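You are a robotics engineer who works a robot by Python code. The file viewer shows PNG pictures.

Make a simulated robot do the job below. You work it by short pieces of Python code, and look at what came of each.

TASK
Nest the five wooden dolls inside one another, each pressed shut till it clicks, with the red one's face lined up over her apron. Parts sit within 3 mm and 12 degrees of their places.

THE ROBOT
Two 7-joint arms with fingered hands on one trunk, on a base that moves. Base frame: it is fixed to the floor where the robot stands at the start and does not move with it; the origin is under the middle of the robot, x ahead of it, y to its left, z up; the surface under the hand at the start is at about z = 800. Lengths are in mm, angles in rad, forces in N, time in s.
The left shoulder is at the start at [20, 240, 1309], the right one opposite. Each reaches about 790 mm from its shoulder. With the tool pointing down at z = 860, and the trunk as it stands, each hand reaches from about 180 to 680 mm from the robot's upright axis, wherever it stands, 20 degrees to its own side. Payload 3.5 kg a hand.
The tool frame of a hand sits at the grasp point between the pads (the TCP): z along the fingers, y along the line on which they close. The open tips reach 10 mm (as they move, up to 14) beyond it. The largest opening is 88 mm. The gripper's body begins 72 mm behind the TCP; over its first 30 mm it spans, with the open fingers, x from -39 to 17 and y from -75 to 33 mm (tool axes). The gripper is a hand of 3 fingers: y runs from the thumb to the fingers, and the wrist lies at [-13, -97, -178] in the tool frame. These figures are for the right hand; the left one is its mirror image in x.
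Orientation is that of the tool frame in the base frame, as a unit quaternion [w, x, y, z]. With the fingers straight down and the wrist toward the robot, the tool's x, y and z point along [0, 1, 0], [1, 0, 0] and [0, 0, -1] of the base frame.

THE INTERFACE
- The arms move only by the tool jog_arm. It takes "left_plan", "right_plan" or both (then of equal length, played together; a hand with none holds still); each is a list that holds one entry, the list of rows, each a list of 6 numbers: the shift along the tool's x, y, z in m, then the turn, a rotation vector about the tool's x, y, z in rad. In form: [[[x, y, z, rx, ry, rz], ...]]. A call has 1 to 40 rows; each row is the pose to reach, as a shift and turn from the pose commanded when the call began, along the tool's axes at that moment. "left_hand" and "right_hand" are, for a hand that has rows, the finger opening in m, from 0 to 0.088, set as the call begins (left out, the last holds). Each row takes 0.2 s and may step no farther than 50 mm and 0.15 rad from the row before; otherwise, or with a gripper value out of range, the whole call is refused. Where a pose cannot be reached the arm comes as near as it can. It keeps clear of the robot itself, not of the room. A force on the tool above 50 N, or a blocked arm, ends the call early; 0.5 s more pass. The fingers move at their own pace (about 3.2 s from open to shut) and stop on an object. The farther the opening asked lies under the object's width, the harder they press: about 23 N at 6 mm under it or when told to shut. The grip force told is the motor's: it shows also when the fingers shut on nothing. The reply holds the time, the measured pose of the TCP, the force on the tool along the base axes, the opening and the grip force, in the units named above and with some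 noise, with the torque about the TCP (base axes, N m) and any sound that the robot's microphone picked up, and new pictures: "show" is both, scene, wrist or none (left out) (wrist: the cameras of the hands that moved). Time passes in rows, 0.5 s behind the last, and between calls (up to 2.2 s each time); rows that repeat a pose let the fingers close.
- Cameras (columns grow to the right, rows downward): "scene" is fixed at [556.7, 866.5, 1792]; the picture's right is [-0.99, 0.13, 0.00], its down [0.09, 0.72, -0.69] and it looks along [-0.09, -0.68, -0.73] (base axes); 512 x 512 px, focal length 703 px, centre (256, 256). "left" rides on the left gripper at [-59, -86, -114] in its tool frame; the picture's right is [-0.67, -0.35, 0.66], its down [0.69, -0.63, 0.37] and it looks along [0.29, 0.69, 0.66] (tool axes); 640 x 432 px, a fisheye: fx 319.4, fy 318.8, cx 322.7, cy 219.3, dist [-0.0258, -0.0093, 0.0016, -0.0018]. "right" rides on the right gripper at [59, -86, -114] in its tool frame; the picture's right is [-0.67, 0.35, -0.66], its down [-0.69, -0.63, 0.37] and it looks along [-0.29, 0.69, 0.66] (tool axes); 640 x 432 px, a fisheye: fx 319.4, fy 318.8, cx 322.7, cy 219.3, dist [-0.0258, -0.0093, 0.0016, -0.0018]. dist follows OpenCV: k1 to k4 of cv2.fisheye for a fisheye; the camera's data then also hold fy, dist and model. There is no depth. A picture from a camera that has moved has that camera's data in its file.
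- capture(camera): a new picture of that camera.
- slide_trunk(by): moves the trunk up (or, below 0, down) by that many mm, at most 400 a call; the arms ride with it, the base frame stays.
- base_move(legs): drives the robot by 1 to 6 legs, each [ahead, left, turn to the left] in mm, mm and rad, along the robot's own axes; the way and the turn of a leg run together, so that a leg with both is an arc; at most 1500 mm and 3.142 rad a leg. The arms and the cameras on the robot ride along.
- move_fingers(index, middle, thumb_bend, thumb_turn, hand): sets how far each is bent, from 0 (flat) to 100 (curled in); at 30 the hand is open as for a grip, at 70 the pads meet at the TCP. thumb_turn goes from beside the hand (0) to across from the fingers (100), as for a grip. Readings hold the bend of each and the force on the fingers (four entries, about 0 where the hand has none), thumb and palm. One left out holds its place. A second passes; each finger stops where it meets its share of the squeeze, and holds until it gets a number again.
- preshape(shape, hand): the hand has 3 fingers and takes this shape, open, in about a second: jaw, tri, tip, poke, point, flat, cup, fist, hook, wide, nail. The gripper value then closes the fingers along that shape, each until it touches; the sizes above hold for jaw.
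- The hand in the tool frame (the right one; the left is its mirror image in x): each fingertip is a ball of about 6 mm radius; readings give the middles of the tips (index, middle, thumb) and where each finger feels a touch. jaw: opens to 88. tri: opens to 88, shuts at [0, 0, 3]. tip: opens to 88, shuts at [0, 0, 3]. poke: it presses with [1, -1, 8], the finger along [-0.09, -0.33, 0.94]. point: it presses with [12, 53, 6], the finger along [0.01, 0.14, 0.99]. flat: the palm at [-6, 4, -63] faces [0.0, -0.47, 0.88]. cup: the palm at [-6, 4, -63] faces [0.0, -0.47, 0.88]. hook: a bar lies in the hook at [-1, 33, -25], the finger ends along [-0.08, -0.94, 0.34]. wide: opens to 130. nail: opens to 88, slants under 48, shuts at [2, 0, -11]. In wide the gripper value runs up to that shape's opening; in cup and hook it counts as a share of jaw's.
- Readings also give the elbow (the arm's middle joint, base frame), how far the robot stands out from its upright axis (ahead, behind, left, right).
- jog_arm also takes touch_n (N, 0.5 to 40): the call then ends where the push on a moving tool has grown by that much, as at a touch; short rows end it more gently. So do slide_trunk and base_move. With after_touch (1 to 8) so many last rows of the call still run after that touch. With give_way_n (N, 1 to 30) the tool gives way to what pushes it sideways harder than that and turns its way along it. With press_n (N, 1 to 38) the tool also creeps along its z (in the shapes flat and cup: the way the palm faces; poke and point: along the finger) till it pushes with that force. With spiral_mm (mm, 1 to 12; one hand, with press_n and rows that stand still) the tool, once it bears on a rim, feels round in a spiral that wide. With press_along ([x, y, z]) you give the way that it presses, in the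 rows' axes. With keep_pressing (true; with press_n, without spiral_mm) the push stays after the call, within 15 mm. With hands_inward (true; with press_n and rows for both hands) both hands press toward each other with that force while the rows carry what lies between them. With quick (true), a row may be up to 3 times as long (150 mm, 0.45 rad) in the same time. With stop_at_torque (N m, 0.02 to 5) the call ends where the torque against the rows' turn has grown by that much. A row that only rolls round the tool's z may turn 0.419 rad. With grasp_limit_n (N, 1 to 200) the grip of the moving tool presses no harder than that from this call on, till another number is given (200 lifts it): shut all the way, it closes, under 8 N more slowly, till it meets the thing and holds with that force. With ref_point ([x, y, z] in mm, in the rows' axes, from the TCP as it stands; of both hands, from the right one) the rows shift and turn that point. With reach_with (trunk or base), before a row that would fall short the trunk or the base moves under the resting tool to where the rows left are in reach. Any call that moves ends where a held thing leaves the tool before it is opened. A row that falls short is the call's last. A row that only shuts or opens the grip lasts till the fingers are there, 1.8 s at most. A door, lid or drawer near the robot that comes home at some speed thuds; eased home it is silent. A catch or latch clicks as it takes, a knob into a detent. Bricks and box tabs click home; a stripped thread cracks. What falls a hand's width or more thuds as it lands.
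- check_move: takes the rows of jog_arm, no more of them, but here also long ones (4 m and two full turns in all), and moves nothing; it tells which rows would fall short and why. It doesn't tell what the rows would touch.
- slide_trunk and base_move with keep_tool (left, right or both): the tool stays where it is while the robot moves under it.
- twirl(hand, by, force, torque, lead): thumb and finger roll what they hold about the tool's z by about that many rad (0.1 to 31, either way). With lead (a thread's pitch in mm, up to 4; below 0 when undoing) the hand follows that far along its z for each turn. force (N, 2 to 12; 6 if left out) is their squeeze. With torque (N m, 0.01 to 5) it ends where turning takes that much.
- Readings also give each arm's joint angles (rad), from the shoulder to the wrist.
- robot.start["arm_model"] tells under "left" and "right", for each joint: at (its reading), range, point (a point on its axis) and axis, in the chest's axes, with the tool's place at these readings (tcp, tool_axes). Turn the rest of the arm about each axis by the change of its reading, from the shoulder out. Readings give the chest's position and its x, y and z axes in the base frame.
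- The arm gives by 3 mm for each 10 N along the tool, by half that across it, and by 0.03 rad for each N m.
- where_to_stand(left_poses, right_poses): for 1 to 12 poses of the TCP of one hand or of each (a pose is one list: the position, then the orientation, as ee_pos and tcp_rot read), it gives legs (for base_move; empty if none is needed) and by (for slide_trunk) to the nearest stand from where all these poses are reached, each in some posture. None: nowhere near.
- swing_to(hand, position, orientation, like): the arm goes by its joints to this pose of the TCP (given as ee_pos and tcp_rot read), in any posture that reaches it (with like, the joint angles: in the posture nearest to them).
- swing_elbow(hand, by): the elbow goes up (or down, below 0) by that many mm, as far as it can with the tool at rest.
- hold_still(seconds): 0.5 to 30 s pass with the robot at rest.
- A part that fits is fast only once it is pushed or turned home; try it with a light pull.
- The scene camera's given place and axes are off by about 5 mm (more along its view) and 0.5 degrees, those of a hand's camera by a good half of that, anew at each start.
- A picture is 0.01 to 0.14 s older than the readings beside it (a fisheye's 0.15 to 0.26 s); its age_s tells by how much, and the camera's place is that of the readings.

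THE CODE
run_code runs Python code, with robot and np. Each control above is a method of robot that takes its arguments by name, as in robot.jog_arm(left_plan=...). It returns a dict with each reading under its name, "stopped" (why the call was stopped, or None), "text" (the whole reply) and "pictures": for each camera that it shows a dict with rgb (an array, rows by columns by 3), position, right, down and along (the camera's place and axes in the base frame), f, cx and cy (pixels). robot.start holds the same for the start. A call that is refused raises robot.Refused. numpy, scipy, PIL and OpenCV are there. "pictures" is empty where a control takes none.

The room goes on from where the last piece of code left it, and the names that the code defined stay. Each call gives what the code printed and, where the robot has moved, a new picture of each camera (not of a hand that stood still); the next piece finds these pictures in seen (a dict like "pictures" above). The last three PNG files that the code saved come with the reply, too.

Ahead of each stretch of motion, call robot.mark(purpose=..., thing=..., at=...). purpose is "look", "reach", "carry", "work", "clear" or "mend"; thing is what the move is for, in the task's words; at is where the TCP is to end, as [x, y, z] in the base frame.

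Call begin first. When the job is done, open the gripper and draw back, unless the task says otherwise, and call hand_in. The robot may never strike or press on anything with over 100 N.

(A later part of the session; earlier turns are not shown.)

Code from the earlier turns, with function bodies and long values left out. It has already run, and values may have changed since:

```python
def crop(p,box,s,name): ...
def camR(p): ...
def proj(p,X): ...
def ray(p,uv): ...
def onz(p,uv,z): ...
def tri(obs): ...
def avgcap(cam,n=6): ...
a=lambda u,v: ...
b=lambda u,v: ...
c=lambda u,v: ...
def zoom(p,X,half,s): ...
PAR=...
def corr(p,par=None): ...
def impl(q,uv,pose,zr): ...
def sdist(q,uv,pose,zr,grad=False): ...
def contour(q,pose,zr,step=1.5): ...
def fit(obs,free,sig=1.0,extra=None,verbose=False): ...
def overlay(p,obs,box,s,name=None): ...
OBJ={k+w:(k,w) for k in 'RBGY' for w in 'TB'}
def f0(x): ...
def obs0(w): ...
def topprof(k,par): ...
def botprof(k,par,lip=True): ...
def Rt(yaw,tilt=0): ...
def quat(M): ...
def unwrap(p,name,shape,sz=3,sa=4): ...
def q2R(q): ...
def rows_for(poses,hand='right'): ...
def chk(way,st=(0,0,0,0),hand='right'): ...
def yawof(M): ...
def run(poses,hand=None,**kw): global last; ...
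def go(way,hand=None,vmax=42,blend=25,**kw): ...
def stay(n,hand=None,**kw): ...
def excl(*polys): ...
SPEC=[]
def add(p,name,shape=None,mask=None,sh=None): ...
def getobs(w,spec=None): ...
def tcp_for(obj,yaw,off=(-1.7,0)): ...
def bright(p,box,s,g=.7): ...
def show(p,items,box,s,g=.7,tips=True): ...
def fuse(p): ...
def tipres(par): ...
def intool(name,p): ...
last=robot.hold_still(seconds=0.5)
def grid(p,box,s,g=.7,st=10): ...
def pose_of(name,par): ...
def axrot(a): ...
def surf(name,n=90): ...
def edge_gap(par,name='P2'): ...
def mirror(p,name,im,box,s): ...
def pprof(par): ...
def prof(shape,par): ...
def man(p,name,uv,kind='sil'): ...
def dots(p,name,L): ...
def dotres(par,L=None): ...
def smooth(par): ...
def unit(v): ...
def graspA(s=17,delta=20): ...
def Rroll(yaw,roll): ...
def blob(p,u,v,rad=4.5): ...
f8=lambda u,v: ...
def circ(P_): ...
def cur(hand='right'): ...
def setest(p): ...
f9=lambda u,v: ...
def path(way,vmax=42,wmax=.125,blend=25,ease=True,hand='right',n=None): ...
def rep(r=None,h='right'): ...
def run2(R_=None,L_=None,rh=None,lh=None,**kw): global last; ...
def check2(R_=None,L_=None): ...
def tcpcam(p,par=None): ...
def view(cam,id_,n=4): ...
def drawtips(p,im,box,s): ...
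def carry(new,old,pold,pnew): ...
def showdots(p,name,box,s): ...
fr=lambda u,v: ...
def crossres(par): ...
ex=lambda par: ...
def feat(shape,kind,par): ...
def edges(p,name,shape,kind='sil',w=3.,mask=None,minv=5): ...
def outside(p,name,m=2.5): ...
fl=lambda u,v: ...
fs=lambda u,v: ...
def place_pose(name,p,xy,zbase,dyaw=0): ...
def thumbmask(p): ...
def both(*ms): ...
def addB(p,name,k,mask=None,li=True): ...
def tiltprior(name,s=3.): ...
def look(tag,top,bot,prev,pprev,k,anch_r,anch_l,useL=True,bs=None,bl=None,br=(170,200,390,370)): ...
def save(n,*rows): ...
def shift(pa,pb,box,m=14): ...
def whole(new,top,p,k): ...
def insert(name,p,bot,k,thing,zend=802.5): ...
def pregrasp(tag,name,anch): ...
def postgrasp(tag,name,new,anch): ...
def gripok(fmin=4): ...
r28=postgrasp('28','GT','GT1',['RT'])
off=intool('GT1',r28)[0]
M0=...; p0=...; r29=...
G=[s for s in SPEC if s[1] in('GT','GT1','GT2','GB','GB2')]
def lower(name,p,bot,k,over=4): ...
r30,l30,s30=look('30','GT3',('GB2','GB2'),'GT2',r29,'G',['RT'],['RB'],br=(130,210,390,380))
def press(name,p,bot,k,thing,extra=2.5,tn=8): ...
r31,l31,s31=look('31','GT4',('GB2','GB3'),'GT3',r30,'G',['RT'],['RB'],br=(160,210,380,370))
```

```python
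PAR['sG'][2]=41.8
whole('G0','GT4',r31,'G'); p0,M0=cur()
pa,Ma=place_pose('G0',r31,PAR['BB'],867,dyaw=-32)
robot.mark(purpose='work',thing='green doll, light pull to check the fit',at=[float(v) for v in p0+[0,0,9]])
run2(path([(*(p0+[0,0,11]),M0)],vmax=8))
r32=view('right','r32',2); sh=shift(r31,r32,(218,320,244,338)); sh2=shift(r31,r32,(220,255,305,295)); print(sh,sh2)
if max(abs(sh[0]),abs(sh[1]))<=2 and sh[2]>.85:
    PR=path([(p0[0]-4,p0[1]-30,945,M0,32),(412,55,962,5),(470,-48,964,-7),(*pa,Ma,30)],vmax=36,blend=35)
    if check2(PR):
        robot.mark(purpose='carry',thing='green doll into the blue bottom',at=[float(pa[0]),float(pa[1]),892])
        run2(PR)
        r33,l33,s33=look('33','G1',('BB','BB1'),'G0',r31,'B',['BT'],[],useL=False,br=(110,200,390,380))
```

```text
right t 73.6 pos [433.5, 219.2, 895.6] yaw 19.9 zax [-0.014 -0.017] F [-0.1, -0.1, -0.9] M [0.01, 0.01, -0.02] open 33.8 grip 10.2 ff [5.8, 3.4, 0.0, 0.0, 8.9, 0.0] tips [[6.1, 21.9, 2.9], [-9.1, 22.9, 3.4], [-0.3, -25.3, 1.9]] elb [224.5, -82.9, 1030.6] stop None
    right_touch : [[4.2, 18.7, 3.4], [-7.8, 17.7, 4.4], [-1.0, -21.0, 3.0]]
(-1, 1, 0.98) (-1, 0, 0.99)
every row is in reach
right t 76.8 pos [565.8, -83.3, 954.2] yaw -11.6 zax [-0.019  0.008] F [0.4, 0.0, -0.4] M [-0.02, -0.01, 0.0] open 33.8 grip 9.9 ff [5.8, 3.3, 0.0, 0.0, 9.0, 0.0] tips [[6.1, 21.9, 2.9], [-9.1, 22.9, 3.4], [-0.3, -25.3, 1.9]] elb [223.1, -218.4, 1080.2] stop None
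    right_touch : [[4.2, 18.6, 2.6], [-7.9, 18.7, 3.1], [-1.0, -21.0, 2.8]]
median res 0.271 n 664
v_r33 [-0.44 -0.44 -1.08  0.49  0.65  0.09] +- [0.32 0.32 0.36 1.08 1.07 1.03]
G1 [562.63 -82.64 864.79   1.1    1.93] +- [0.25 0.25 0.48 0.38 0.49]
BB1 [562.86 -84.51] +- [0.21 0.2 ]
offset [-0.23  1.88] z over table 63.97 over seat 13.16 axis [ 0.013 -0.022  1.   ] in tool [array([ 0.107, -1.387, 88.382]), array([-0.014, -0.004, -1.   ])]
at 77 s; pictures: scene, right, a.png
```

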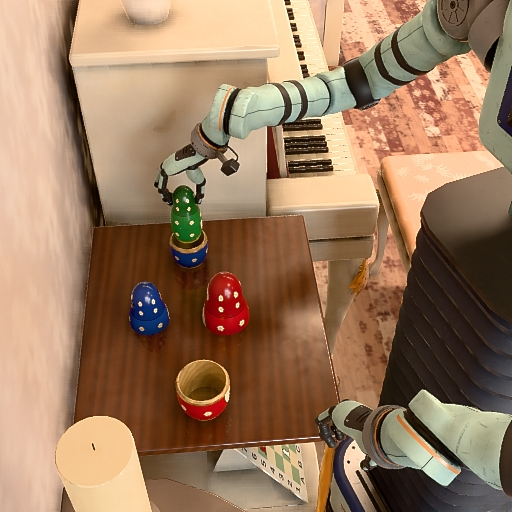

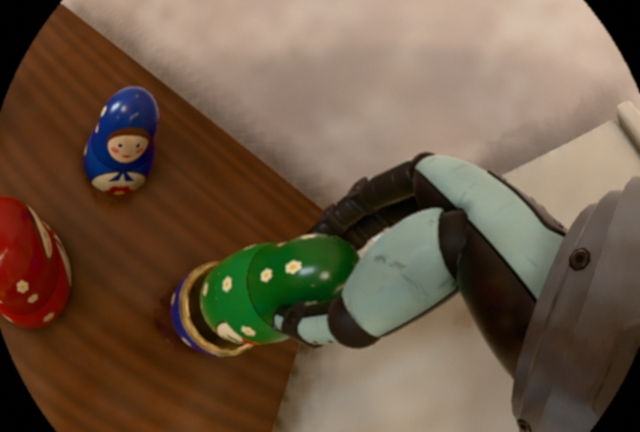

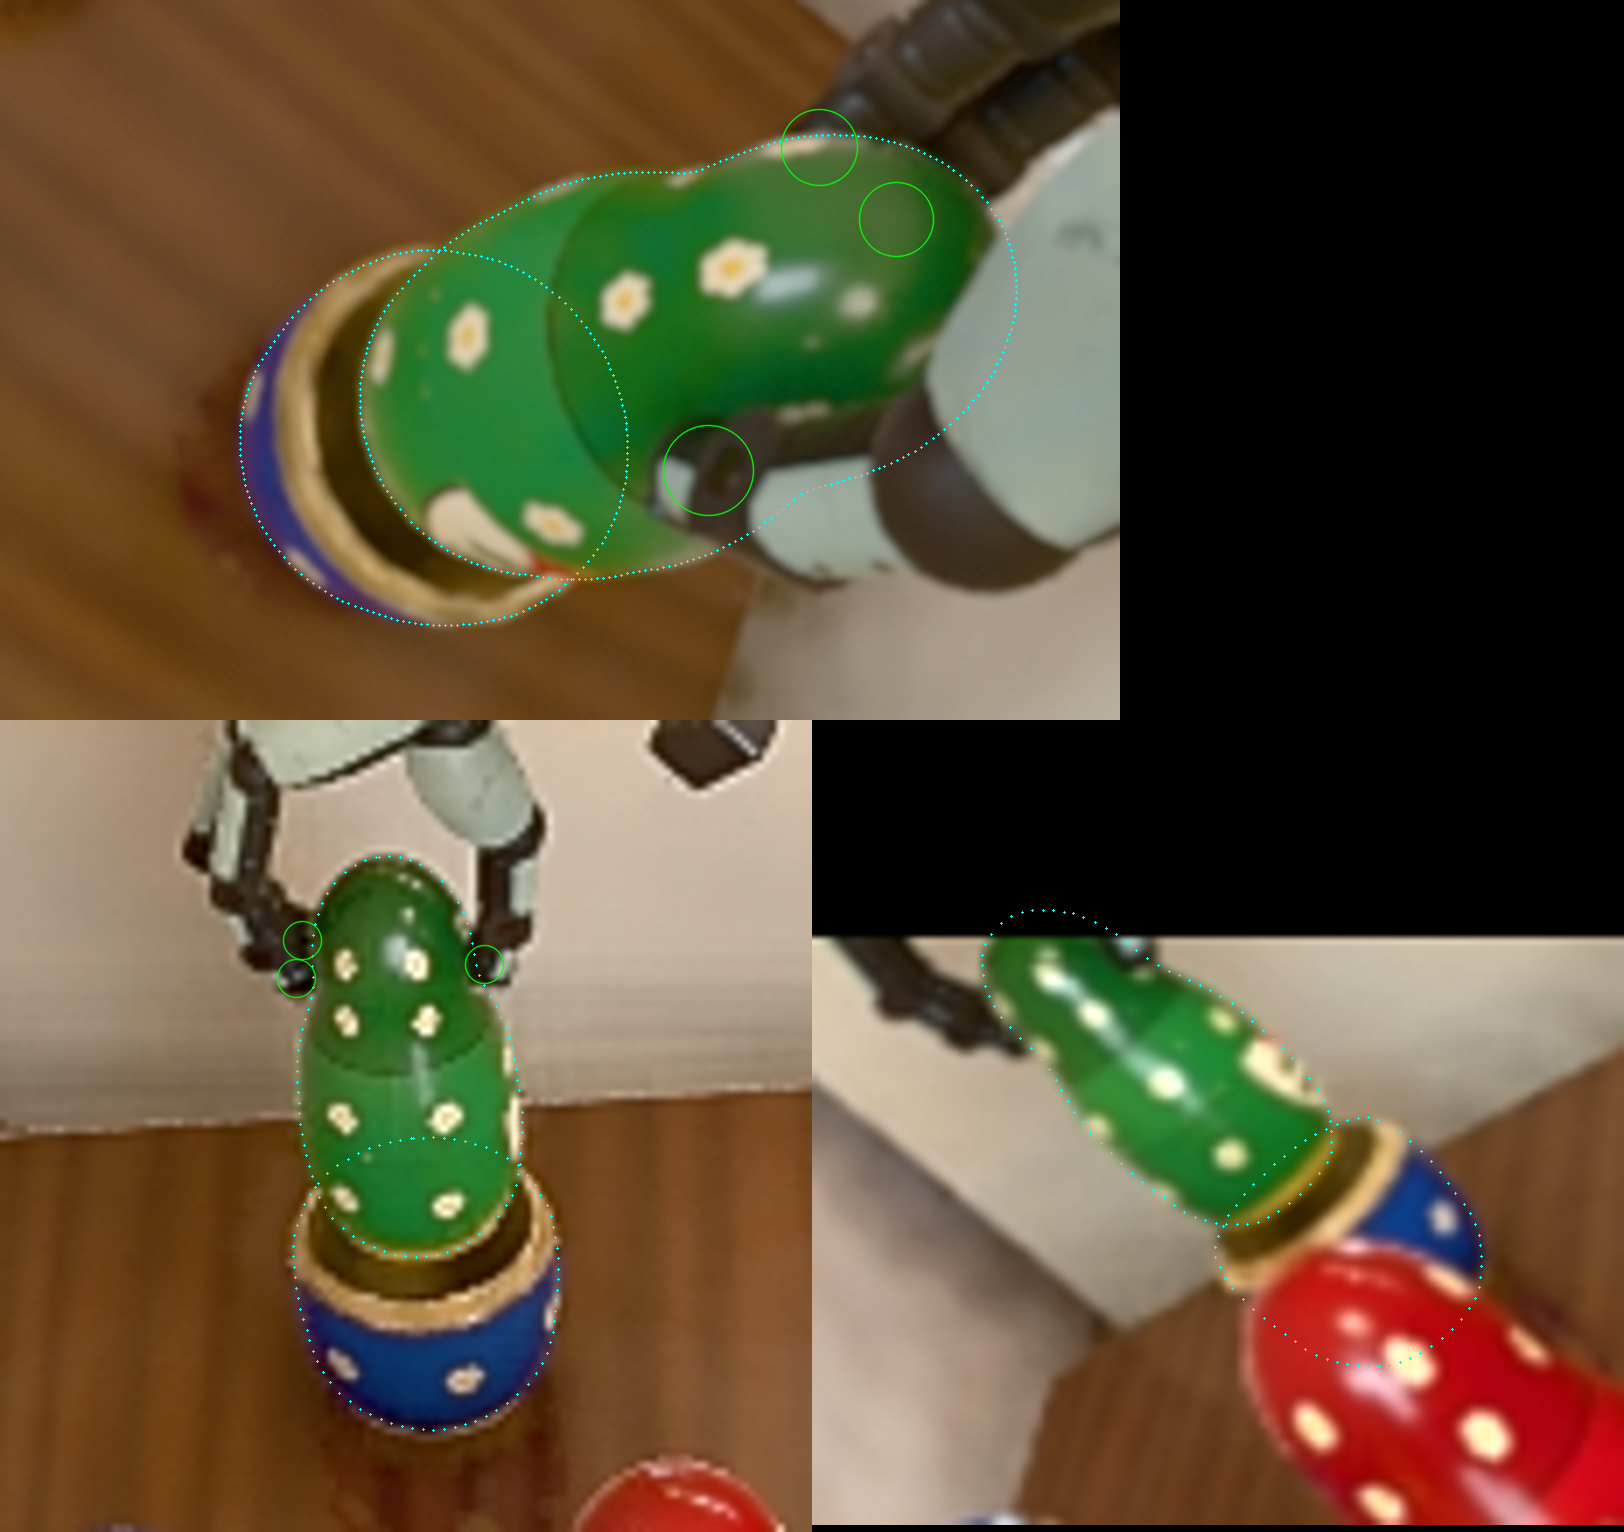

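```python
o,A=pose_of('G1',PAR); c_=o+45*A[:,2]; PAR['G1'][3:]*=.55; o,A=pose_of('G1',PAR); PAR['G1'][:3]=c_-45*A[:,2]
insert('G1',r33,'BB1','B','green doll into the blue bottom')
r34=view('right','r34'); s34=view('scene','s34'); carry('G2','G1',r33,r34); print(pose_of('G2',PAR)[0])
save('a.png',[show(r34,['G2','BB1'],(160,210,380,370),5),show(s34,['G2','BB1'],(150,180,230,280),8,.9)])
```

```text
right t 80.8 pos [565.1, -85.5, 893.7] yaw -11.8 zax [-0.012 -0.007] F [-0.5, -0.1, -0.1] M [0.01, -0.05, 0.01] open 32.9 grip 8.3 ff [4.5, 3.7, 0.1, 0.0, 8.1, 0.0] tips [[4.8, 22.5, 4.1], [-9.8, 21.8, 3.5], [-0.6, -26.5, 2.7]] elb [210.8, -207.3, 1067.1] stop stopped in row 16 (right hand): the force on the tool changed by as much as was asked; the commanded pose now lies on the row's line, as far along as the tool got
    right_touch : [[4.6, 17.7, 3.7], [-9.1, 18.2, 3.1], [-1.3, -22.2, 2.8]]
    stopped in row 16 (right hand) : the force on the tool changed by as much as was asked; the commanded pose now lies on the row's line, as far along as the tool got
[565.09416458 -84.04330178 890.85748066]
[562.82619801 -86.00025078 804.96116824]
at 81 s; pictures: scene, right, a.png
```

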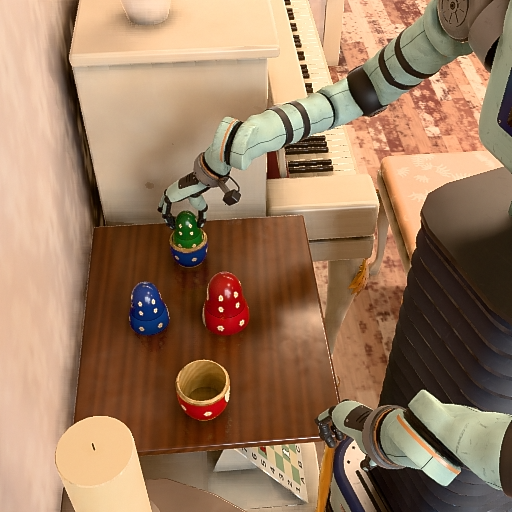

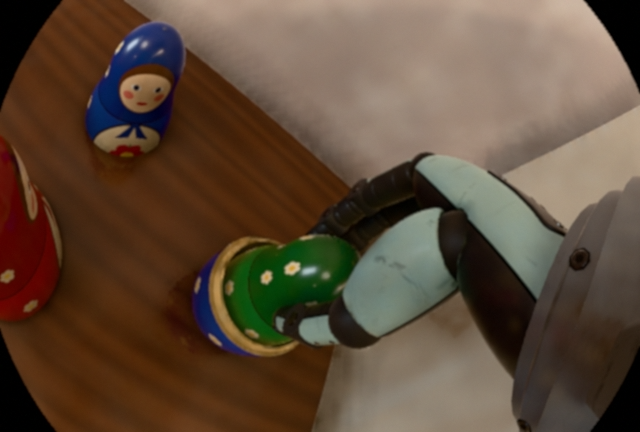

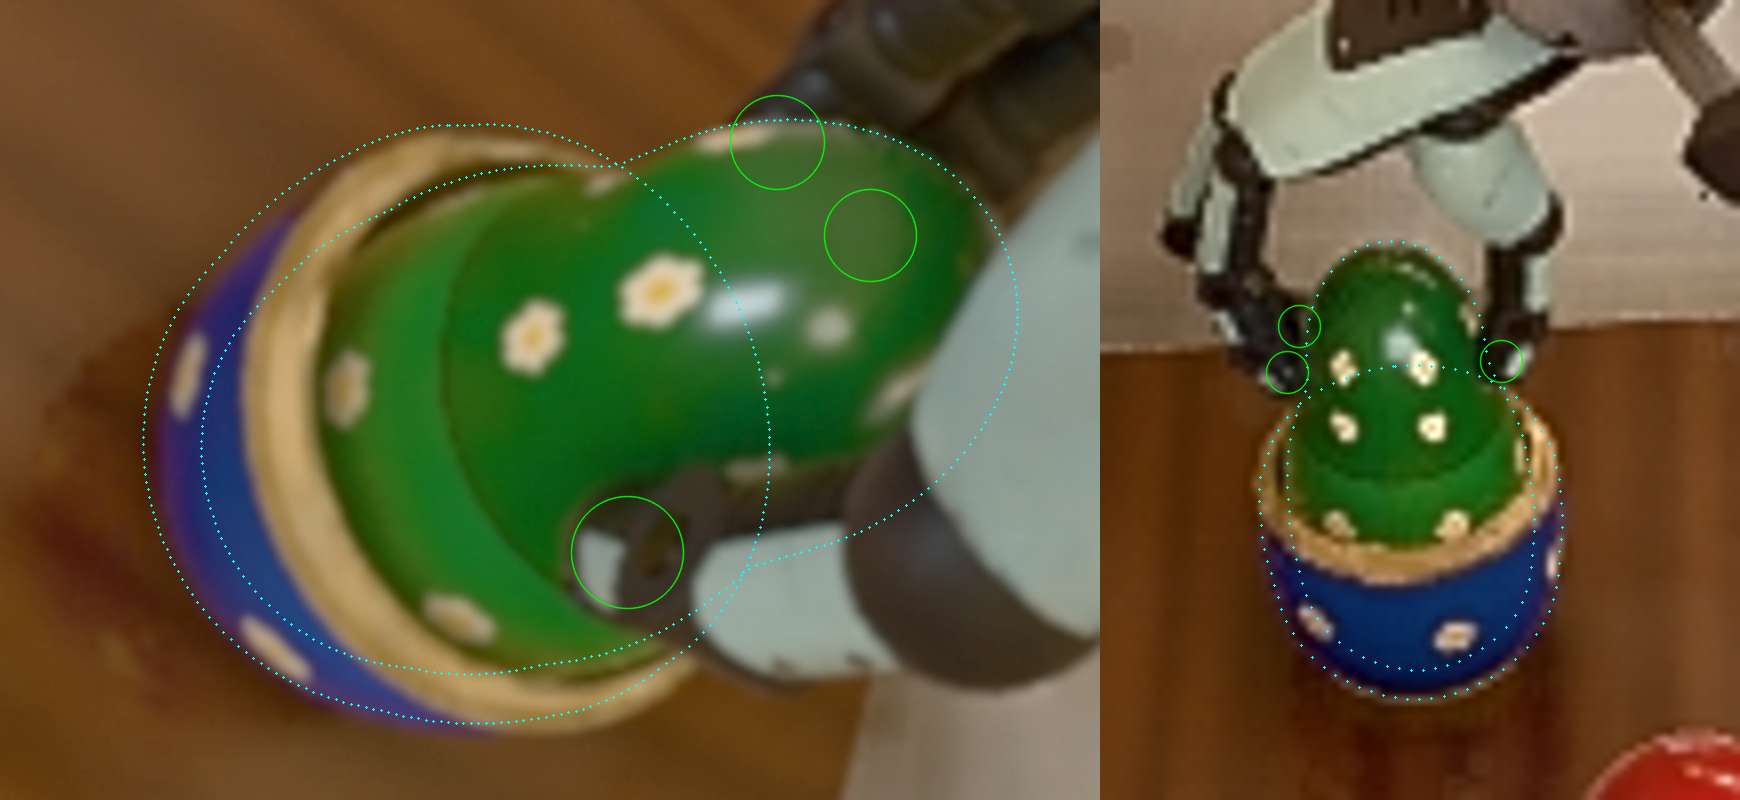

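```python
p0,M0=cur(); t=tcp_for(PAR['BT'],-3,(-1.3,-1.2))
PR=[(p0,M0)]*2+path([(p0[0],p0[1],945,M0,24),(t[0]-8,t[1]-14,935,-4),(t[0],t[1],905,-3,26),(t[0],t[1],857.5,-3,20)],vmax=38,blend=16)
if check2(PR):
    robot.mark(purpose='reach',thing='blue top',at=[float(t[0]),float(t[1]),857.5])
    run2(PR,rh=68)
    r35=pregrasp('35','BT',[]); s35=view('scene','s35'); l35=view('left','l35')
    PAR['G3']=np.r_[PAR['BB1'],804,0,0]; OBJ['G3']=('G','D'); PAR['BB2']=PAR['BB1'].copy(); n1=len(SPEC); tiltprior('G3',1.5)
    for p in (s35,l35):
        cut=proj(corr(p),np.r_[PAR['BB1'],865])[0]; up=unit(proj(corr(p),np.r_[PAR['BB1'],900])[0]-cut)
        add(p,'G3',mask=lambda e,c=cut,u=up:(e-c)@u>0); addB(p,'BB2','B',both(outside(p,'RT'),lambda e,c=cut,u=up:(e-c)@u<0),li=False)
    for n in('RB','RT'): add(l35,n)
    for w in (3,2,1.5): O=getobs(w,SPEC[n1:]); fit(O,['v_l35','G3','BB2'],verbose=w==1.5)
    save('b.png',[show(s35,['G3','BB2'],(150,190,230,280),8,.9),show(l35,['G3','BB2'],(290,0,380,90),8,1)])
```

```text
every row is in reach
right t 85.0 pos [645.2, 58.7, 857.1] yaw -3.1 zax [-0.    -0.006] F [-0.7, 0.1, -0.2] M [-0.02, 0.02, -0.01] open 69.9 grip 0.2 ff [0.0, 0.0, 0.0, 0.0, 0.0, 0.1] tips [[4.9, 39.7, 3.7], [-9.4, 40.1, 4.1], [0.6, -40.6, 3.0]] elb [302.9, -96.7, 1073.9] stop None
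median res 0.179 n 174
v_r35 [ 0.33 -2.36 -0.12 -0.28 -0.4  -0.3 ] +- [0.27 0.2  0.3  1.1  1.14 1.19]
(array([-0.60143677, -1.64244626, 55.74351319]), array([-6.04225414e-03,  3.41938181e-05, -9.99981745e-01]))
median res 0.303 n 384
v_l35 [-0.22  0.48 -0.14  0.08  0.16  0.32] +- [0.54 0.48 0.51 0.91 1.05 0.93]
G3 [ 5.5966e+02 -8.2760e+01  8.0383e+02 -3.0000e-02  3.4000e-01] +- [1.43 2.25 0.97 1.45 1.35]
BB2 [563.76 -85.62] +- [0.43 0.56]
at 85 s; pictures: scene, right, a.png, b.png
```

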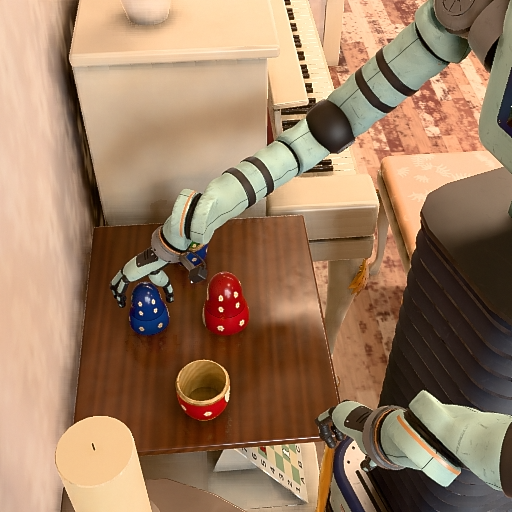

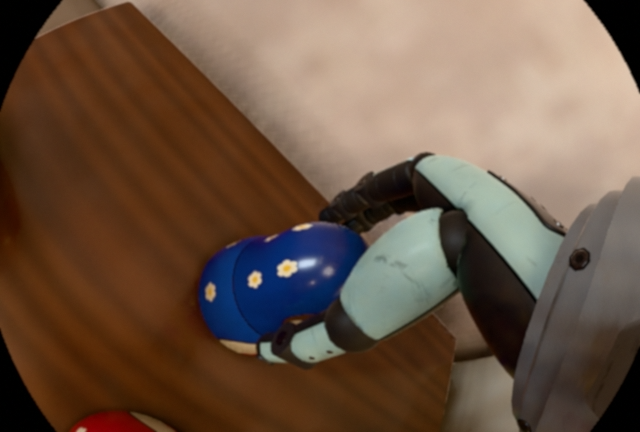

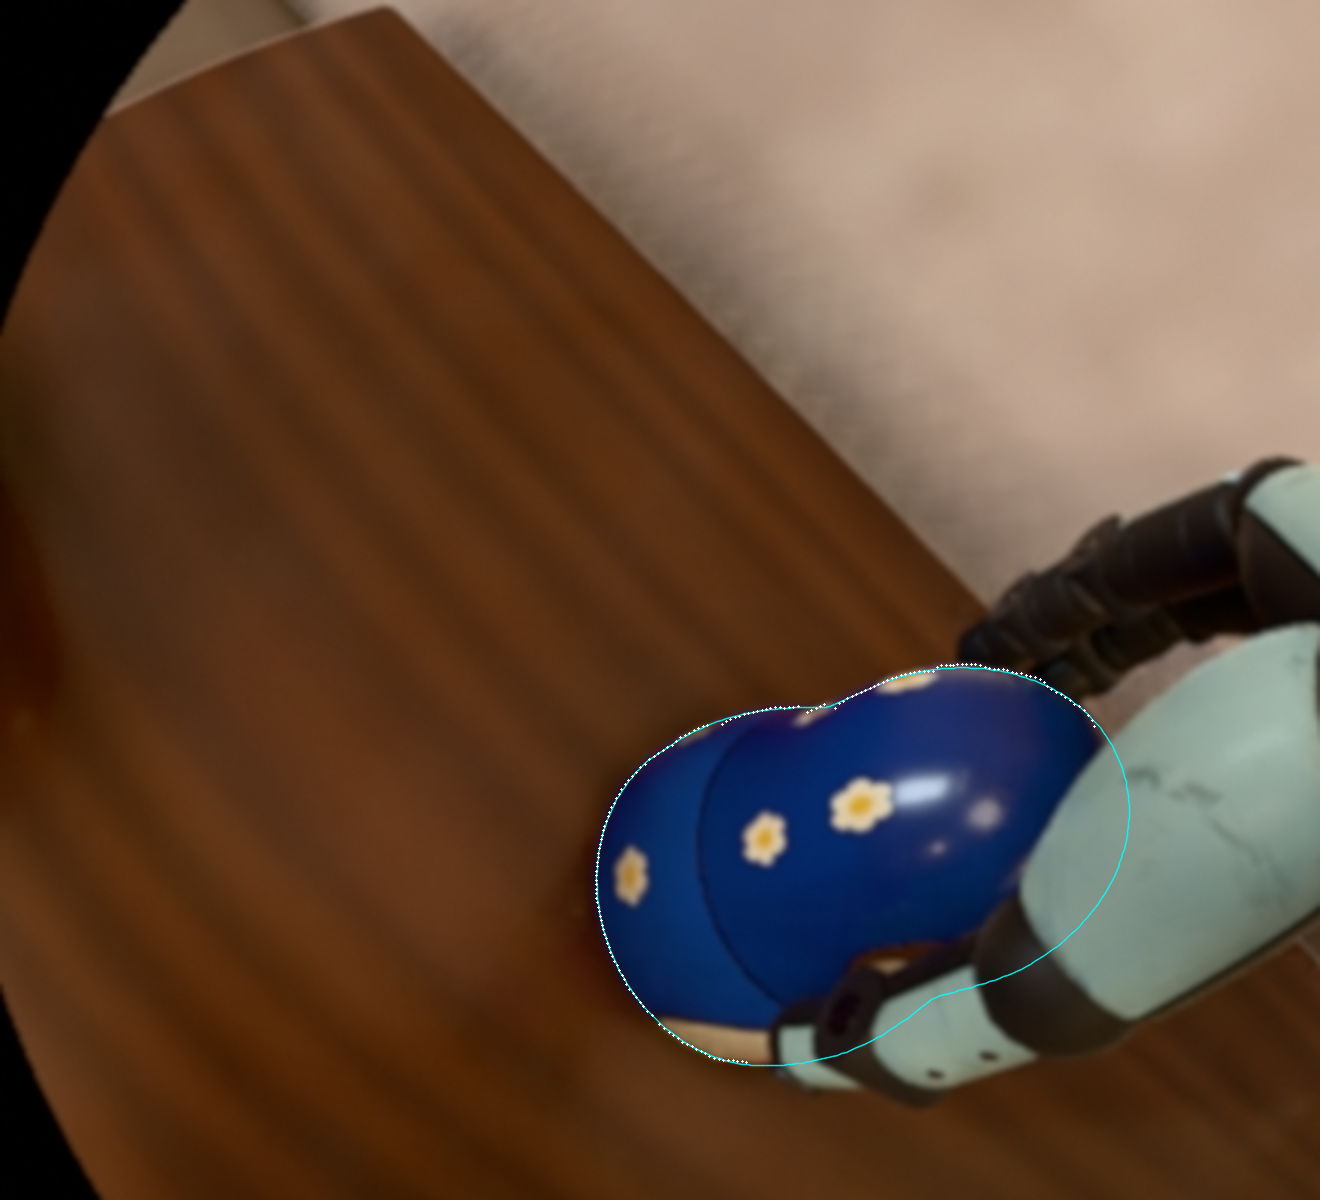

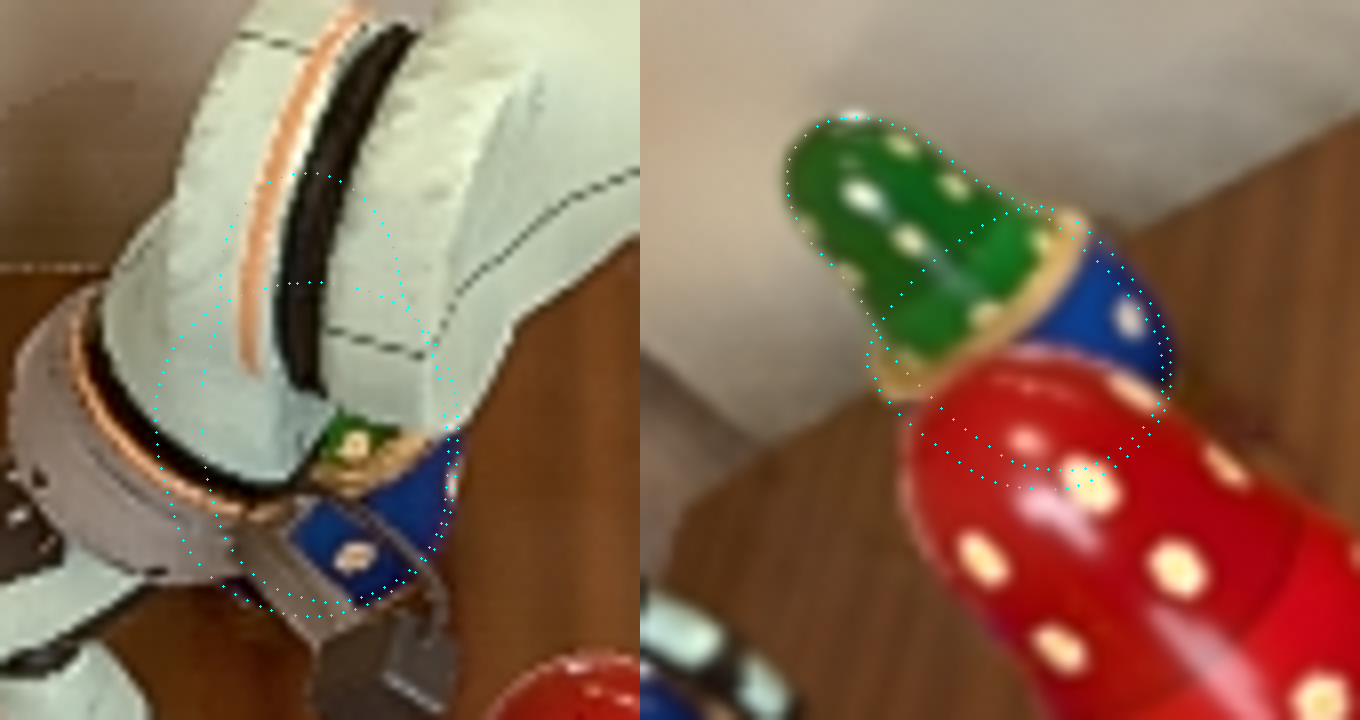

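```python
del SPEC[n1:]
p0,M0=cur(); run2([(p0+M0@[.5,-.3,0],M0)]*7,rh=39.5,grasp_limit_n=13)
r36=postgrasp('36','BT','BT1',[]); off=intool('BT1',r36)[0]
PAR['BB2']=np.array([563.3,-85.6])
if gripok() and abs(off[0]+1.3)<2.2:
    p0,M0=cur(); pa,Ma=place_pose('BT1',r36,PAR['BB2'],929,dyaw=-9)
    PR=path([(p0[0]-2,p0[1]-3,940,M0,32),(620,12,998,-6),(*(pa+[4,7,8]),Ma,30),(*pa,Ma,20)],vmax=36,blend=20)
    if check2(PR):
        robot.mark(purpose='carry',thing='blue top onto the blue bottom',at=[float(pa[0]),float(pa[1]),907])
        run2(PR)
        r37,l37,s37=look('37','BT2',('BB2','BB2'),'BT1',r36,'B',['RT'],[],useL=False,br=(110,200,390,380))
        print(shift(r36,r37,(203,255,300,305)))
```

```text
right t 87.3 pos [645.2, 58.8, 857.4] yaw -3.1 zax [-0.    -0.006] F [0.5, 0.3, -0.4] M [0.05, -0.01, -0.02] open 43.0 grip 13.2 ff [6.9, 5.3, 0.0, 0.1, 12.8, 0.1] tips [[4.8, 27.0, 2.8], [-10.2, 27.6, 3.4], [0.1, -29.4, 1.6]] elb [302.9, -96.7, 1073.9] stop None
    right_mean force : [0.03, 0.19, -0.14]
    right_touch : [[3.7, 23.2, 2.6], [-9.2, 24.1, 2.6], [0.5, -25.3, 2.8]]
[-2.08376704 -0.35736809 55.33344769]
every row is in reach
right t 90.0 pos [564.7, -83.6, 984.4] yaw -11.8 zax [-0.003 -0.005] F [-0.6, 0.1, -0.2] M [0.0, 0.0, 0.0] open 42.4 grip 12.9 ff [7.3, 5.4, 0.1, 0.0, 12.4, 0.0] tips [[4.6, 27.9, 3.6], [-10.2, 27.6, 3.4], [0.1, -29.4, 1.6]] elb [226.7, -208.7, 1075.4] stop None
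    right_touch : [[2.3, 23.7, 3.3], [-9.1, 24.0, 4.2], [-0.2, -25.2, 2.9]]
median res 0.279 n 613
v_r37 [-0.13 -0.17  0.02 -0.06  0.65  0.06] +- [0.31 0.34 0.4  1.1  1.07 1.05]
BT2 [ 5.6325e+02 -8.6550e+01  9.2862e+02 -2.0000e-01  7.8000e-01] +- [0.21 0.24 0.46 0.48 0.61]
BB2 [562.68 -85.25] +- [0.2 0.2]
offset [ 0.57 -1.3 ] z over table 127.8 over seat 76.99 axis [ 0.012 -0.     1.   ] in tool [array([-2.069, -0.598, 55.539]), array([-0.002,  0.007, -1.   ])]
(0, 0, 0.95)
at 90 s; pictures: scene, right, a.png
```

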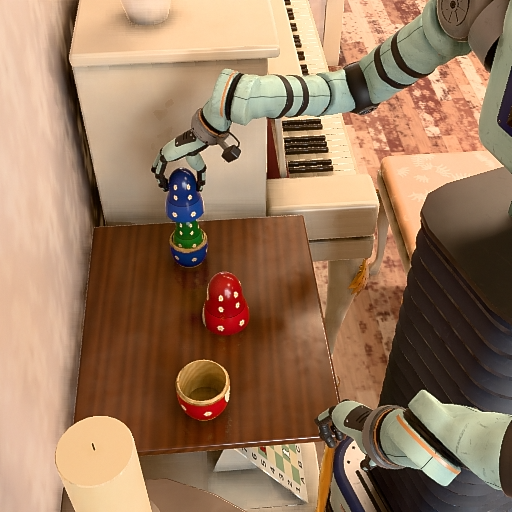

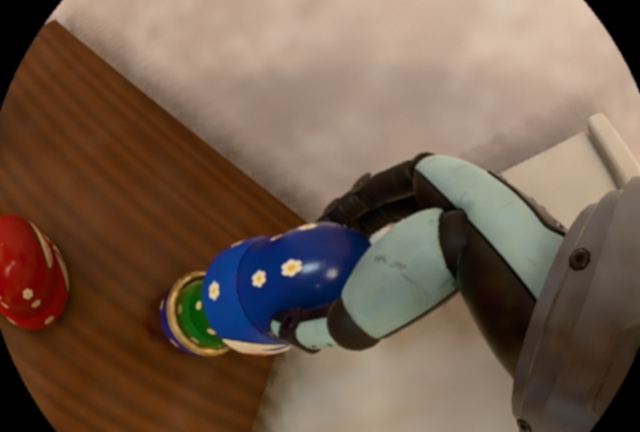

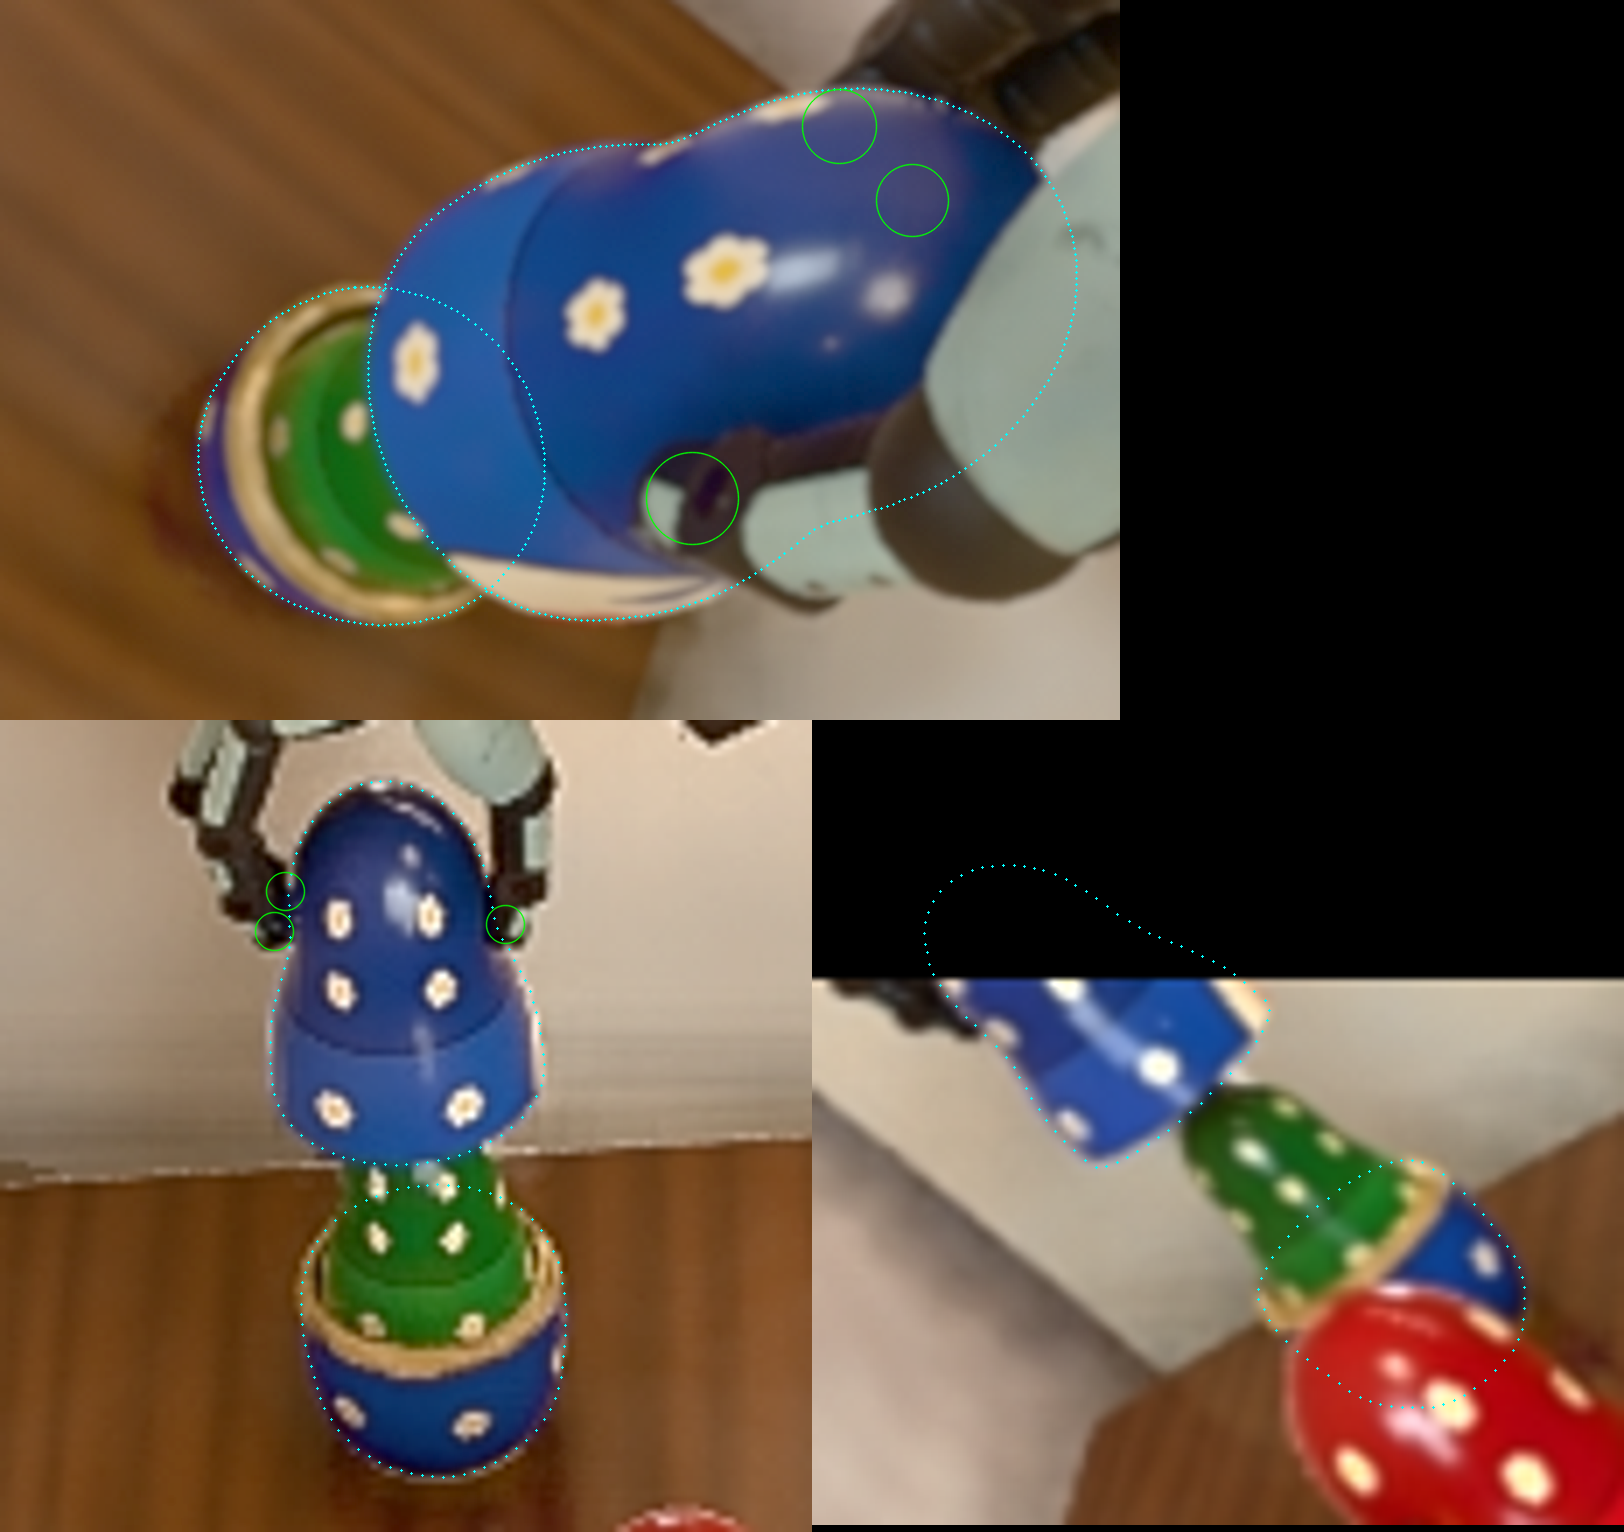

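```python
def look(tag,top,bot,prev,pprev,k,anch_r,anch_l,useL=True,occ=(),br=(170,200,390,370),smask=None,lmask=None,ts=1.):
    r_=view('right','r'+tag); l_=view('left','l'+tag); s_=view('scene','s'+tag); carry(top,prev,pprev,r_)
    n2=len(SPEC); tiltprior(top,ts)
    if bot[1] not in PAR: PAR[bot[1]]=PAR[bot[0]].copy()
    b=bot[1]; ps=(r_,s_,l_) if useL else (r_,s_); allm=lambda e:np.ones(len(e),bool)
    for p in ps:
        tm=thumbmask(p) if p is r_ else (both(lmask or allm,*[outside(p,n) for n in occ]) if p is l_ else (smask or allm))
        add(p,top,mask=tm,sh=False); addB(p,b,k,both(outside(p,top),tm),li=False)
    for n in anch_r: add(r_,n,mask=both(thumbmask(r_),outside(r_,top)))
    if useL:
        for n in anch_l: add(l_,n,mask=outside(l_,top))
    for w in (4,2.5,1.5): O=getobs(w,SPEC[n2:]); fit(O,['v_r'+tag]+(['v_l'+tag] if useL else [])+[top,b],verbose=w==1.5)
    o,A=pose_of(top,PAR); print('offset',(o[:2]-PAR[b][:2]).round(2),'z over table',(o[2]-PAR['tz'][0]).round(2),'over seat',(o[2]-PAR['tz'][0]-PAR['s'+k][2]).round(2),'axis',A[:,2].round(3),'in tool',[v.round(3) for v in intool(top,r_)])
    def bx(p,h):
        u,v=proj(corr(p),(o+A[:,2]*prof(OBJ[top],PAR)[0][-1]+np.r_[PAR[b][:2],PAR['tz']])/2)[0]; return (int(u-h),int(v-h),int(u+h),int(v+h))
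    hs,ss={'Y':(45,9),'G':(58,7),'B':(58,7),'R':(80,5)}[k]
    save('a.png',show(r_,[top,b],br,1300//(br[2]-br[0])),[show(s_,[top,b],bx(s_,hs),ss,.8),show(l_,[top,b],bx(l_,hs),ss,1)])
    return r_,l_,s_
PAR['BT2'][3:]*=.5
lower('BT2',r37,'BB2','B')
r38,l38,s38=look('38','BT3',('BB2','BB2'),'BT2',r37,'B',['RT'],['RT','RB'],occ=['RT'],br=(130,200,390,380))
```

```text
right t 91.6 pos [563.6, -83.4, 918.0] yaw -11.9 zax [ 0.002 -0.006] F [0.0, 0.3, 0.0] M [0.0, 0.04, 0.03] open 42.3 grip 12.6 ff [6.8, 5.2, 0.1, 0.1, 11.8, 0.0] tips [[5.0, 27.6, 3.0], [-9.4, 28.4, 4.0], [0.1, -29.4, 1.6]] elb [206.5, -201.9, 1065.0] stop None
    right_touch : [[2.3, 24.0, 2.9], [-9.3, 24.1, 4.4], [0.2, -25.0, 2.8]]
median res 0.28 n 939
v_r38 [-0.34  0.92  0.72  0.48  0.71  0.09] +- [0.24 0.27 0.39 1.1  1.07 1.02]
v_l38 [ 0.    0.01 -0.22  0.69  0.19  0.06] +- [0.53 0.45 0.53 0.89 1.05 0.86]
BT3 [ 5.6300e+02 -8.3690e+01  8.6318e+02  2.1300e+00 -8.6000e-01] +- [0.19 0.19 0.39 0.45 0.51]
BB2 [562.65 -84.91] +- [0.18 0.19]
offset [0.35 1.23] z over table 62.35 over seat 11.55 axis [-0.012 -0.018  1.   ] in tool [array([-0.828, -0.484, 55.27 ]), array([-0.025, -0.005, -1.   ])]
at 92 s; pictures: scene, right, a.png
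```

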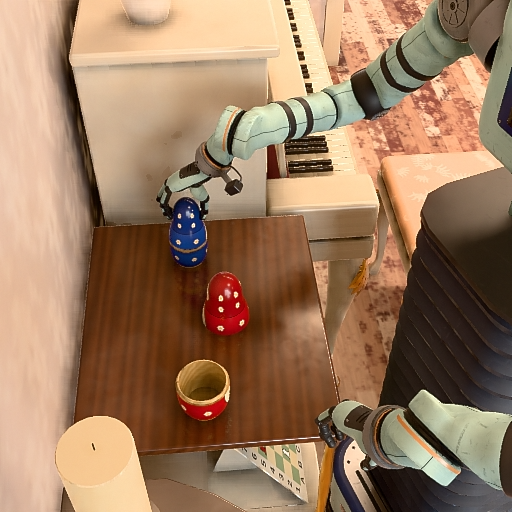

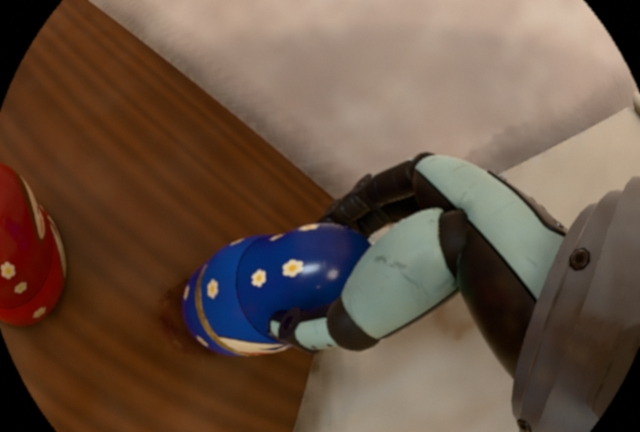

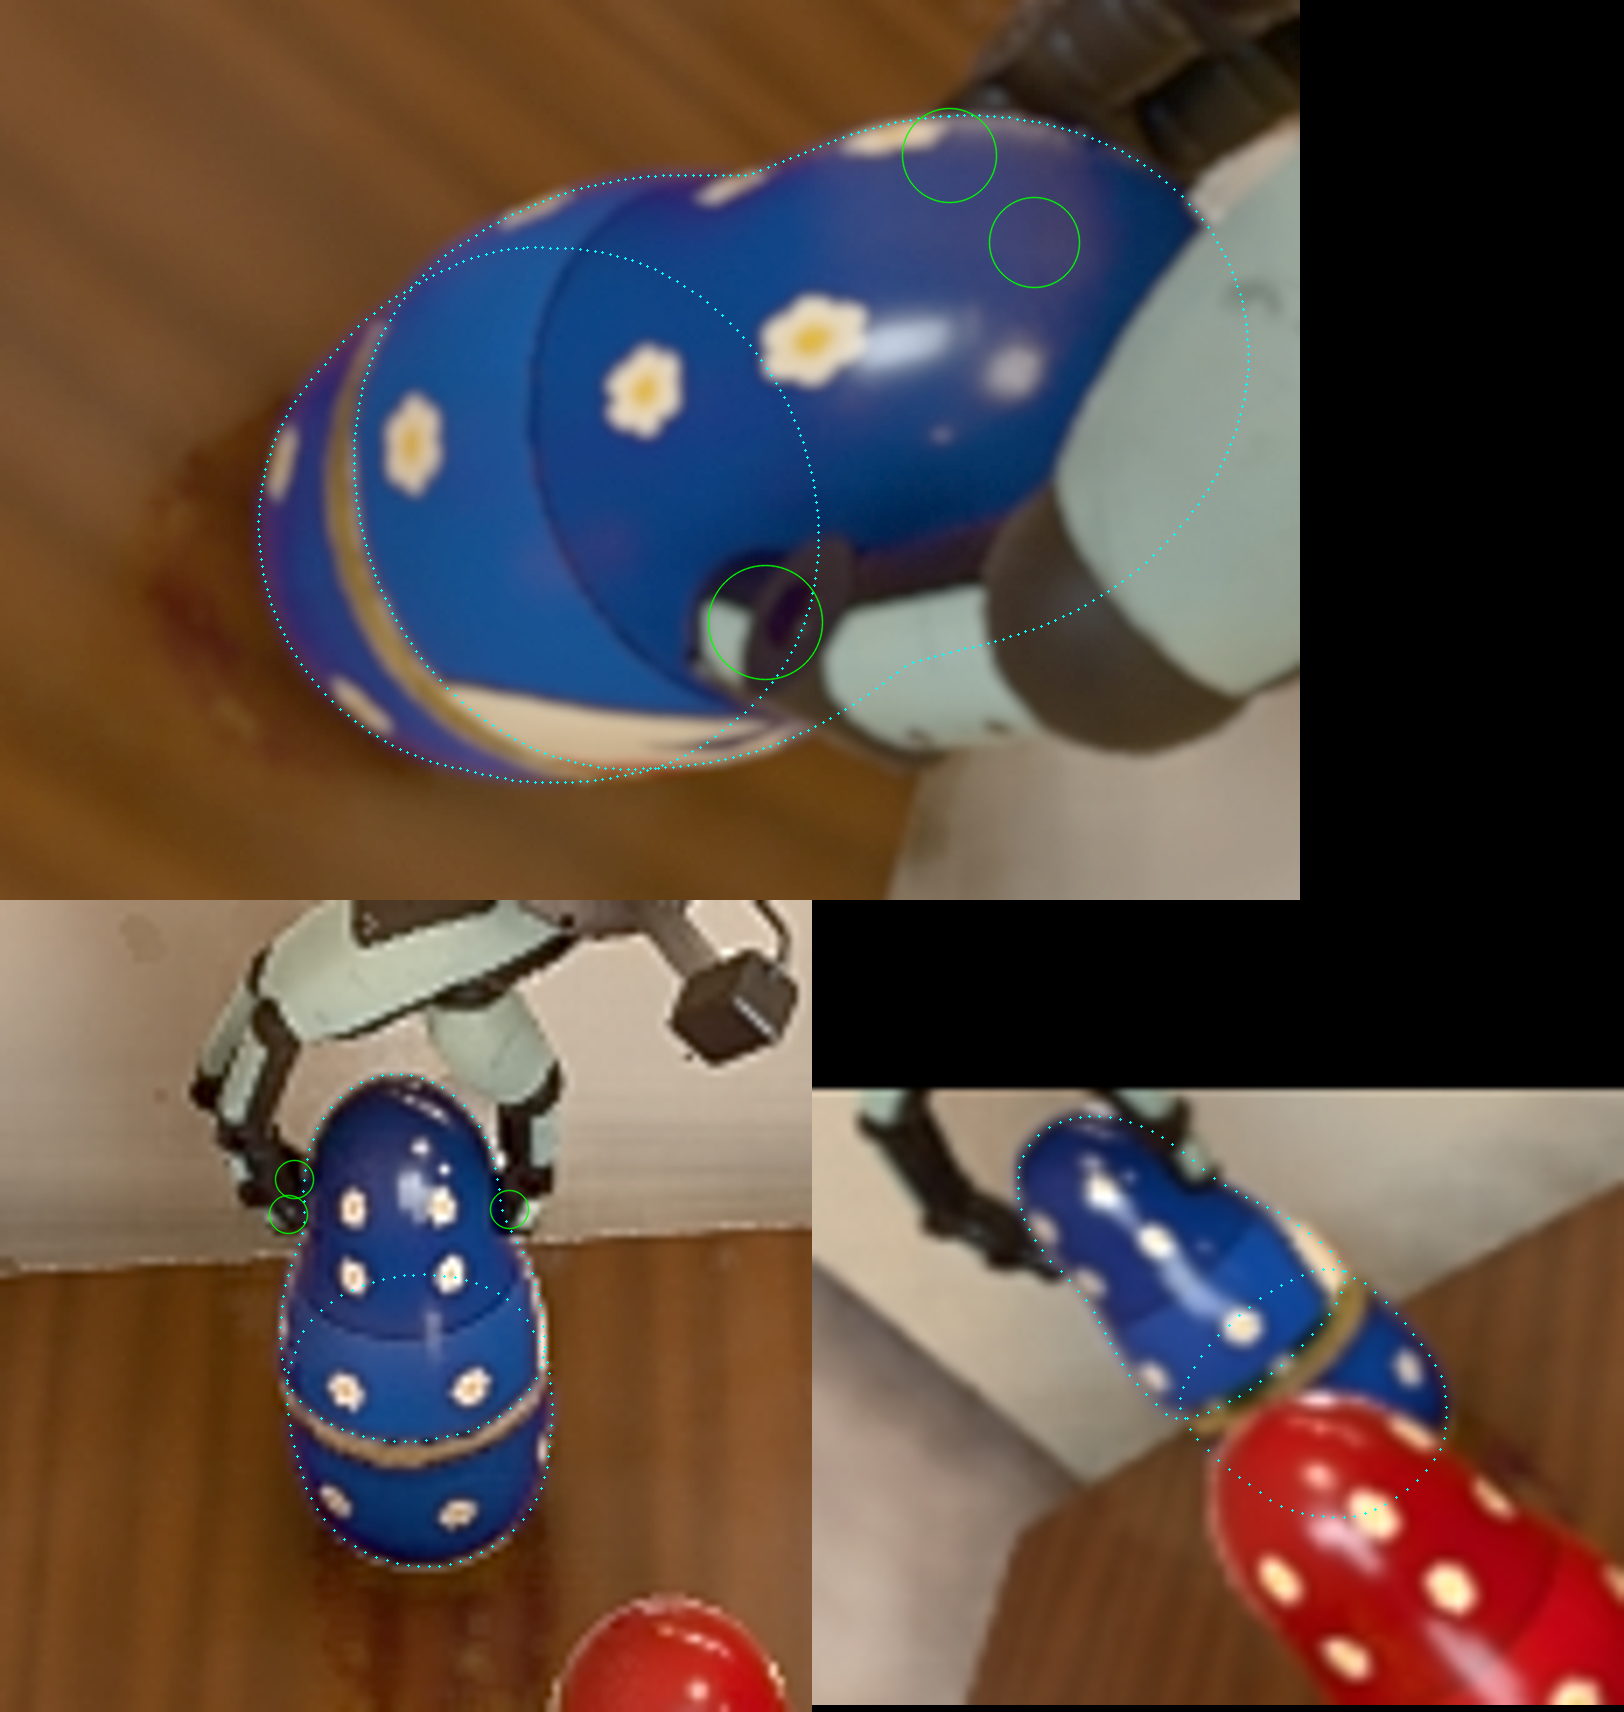

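```python
PAR['G3']=np.r_[PAR['BB2'],804,0,0]; n1=len(SPEC); tiltprior('G3',3.)
for p in (s37,l37,l35,r37):
    cut=proj(corr(p),np.r_[PAR['BB2'],855])[0]; up=unit(proj(corr(p),np.r_[PAR['BB2'],900])[0]-cut)
    ms=[lambda e,c=cut,u=up:(e-c)@u>0]+([outside(p,'BT2')] if p is not l35 else [])
    add(p,'G3',mask=both(*ms))
for n in('RB','RT'): add(l37,n); add(l35,n)
for w in (3,2,1.5): O=getobs(w,SPEC[n1:]); fit(O,['v_l37','v_l35','G3'],verbose=w==1.5)
print(PAR['BB2'],pose_of('G3',PAR)[1][:,2])
save('b.png',[show(s37,['G3','BB2'],(150,190,230,280),7,.9),show(l37,['G3','BB2'],(290,0,380,90),7,1)],[show(r37,['G3','BB2'],(150,255,260,365),6),show(r38,[],(170,240,310,350),6)])
print(shift(r37,r38,(203,278,225,303)),shift(r37,r38,(278,256,304,280)))
```

```text
median res 0.245 n 604
v_l37 [-0.29  0.26 -0.07  0.02  0.16  0.1 ] +- [0.54 0.48 0.53 0.95 1.06 0.92]
v_l35 [-0.17  0.46 -0.18  0.16  0.12  0.17] +- [0.55 0.48 0.54 0.95 1.06 0.93]
G3 [ 5.6243e+02 -8.6240e+01  8.0246e+02  4.4000e-01 -9.0000e-02] +- [1.25 1.67 0.74 2.56 1.66]
[562.65339664 -84.91479572] [-9.14337445e-04 -4.43346528e-03  9.99989754e-01]
(-1, -2, 0.98) (1, 0, 0.98)
at 92 s; pictures: b.png
```

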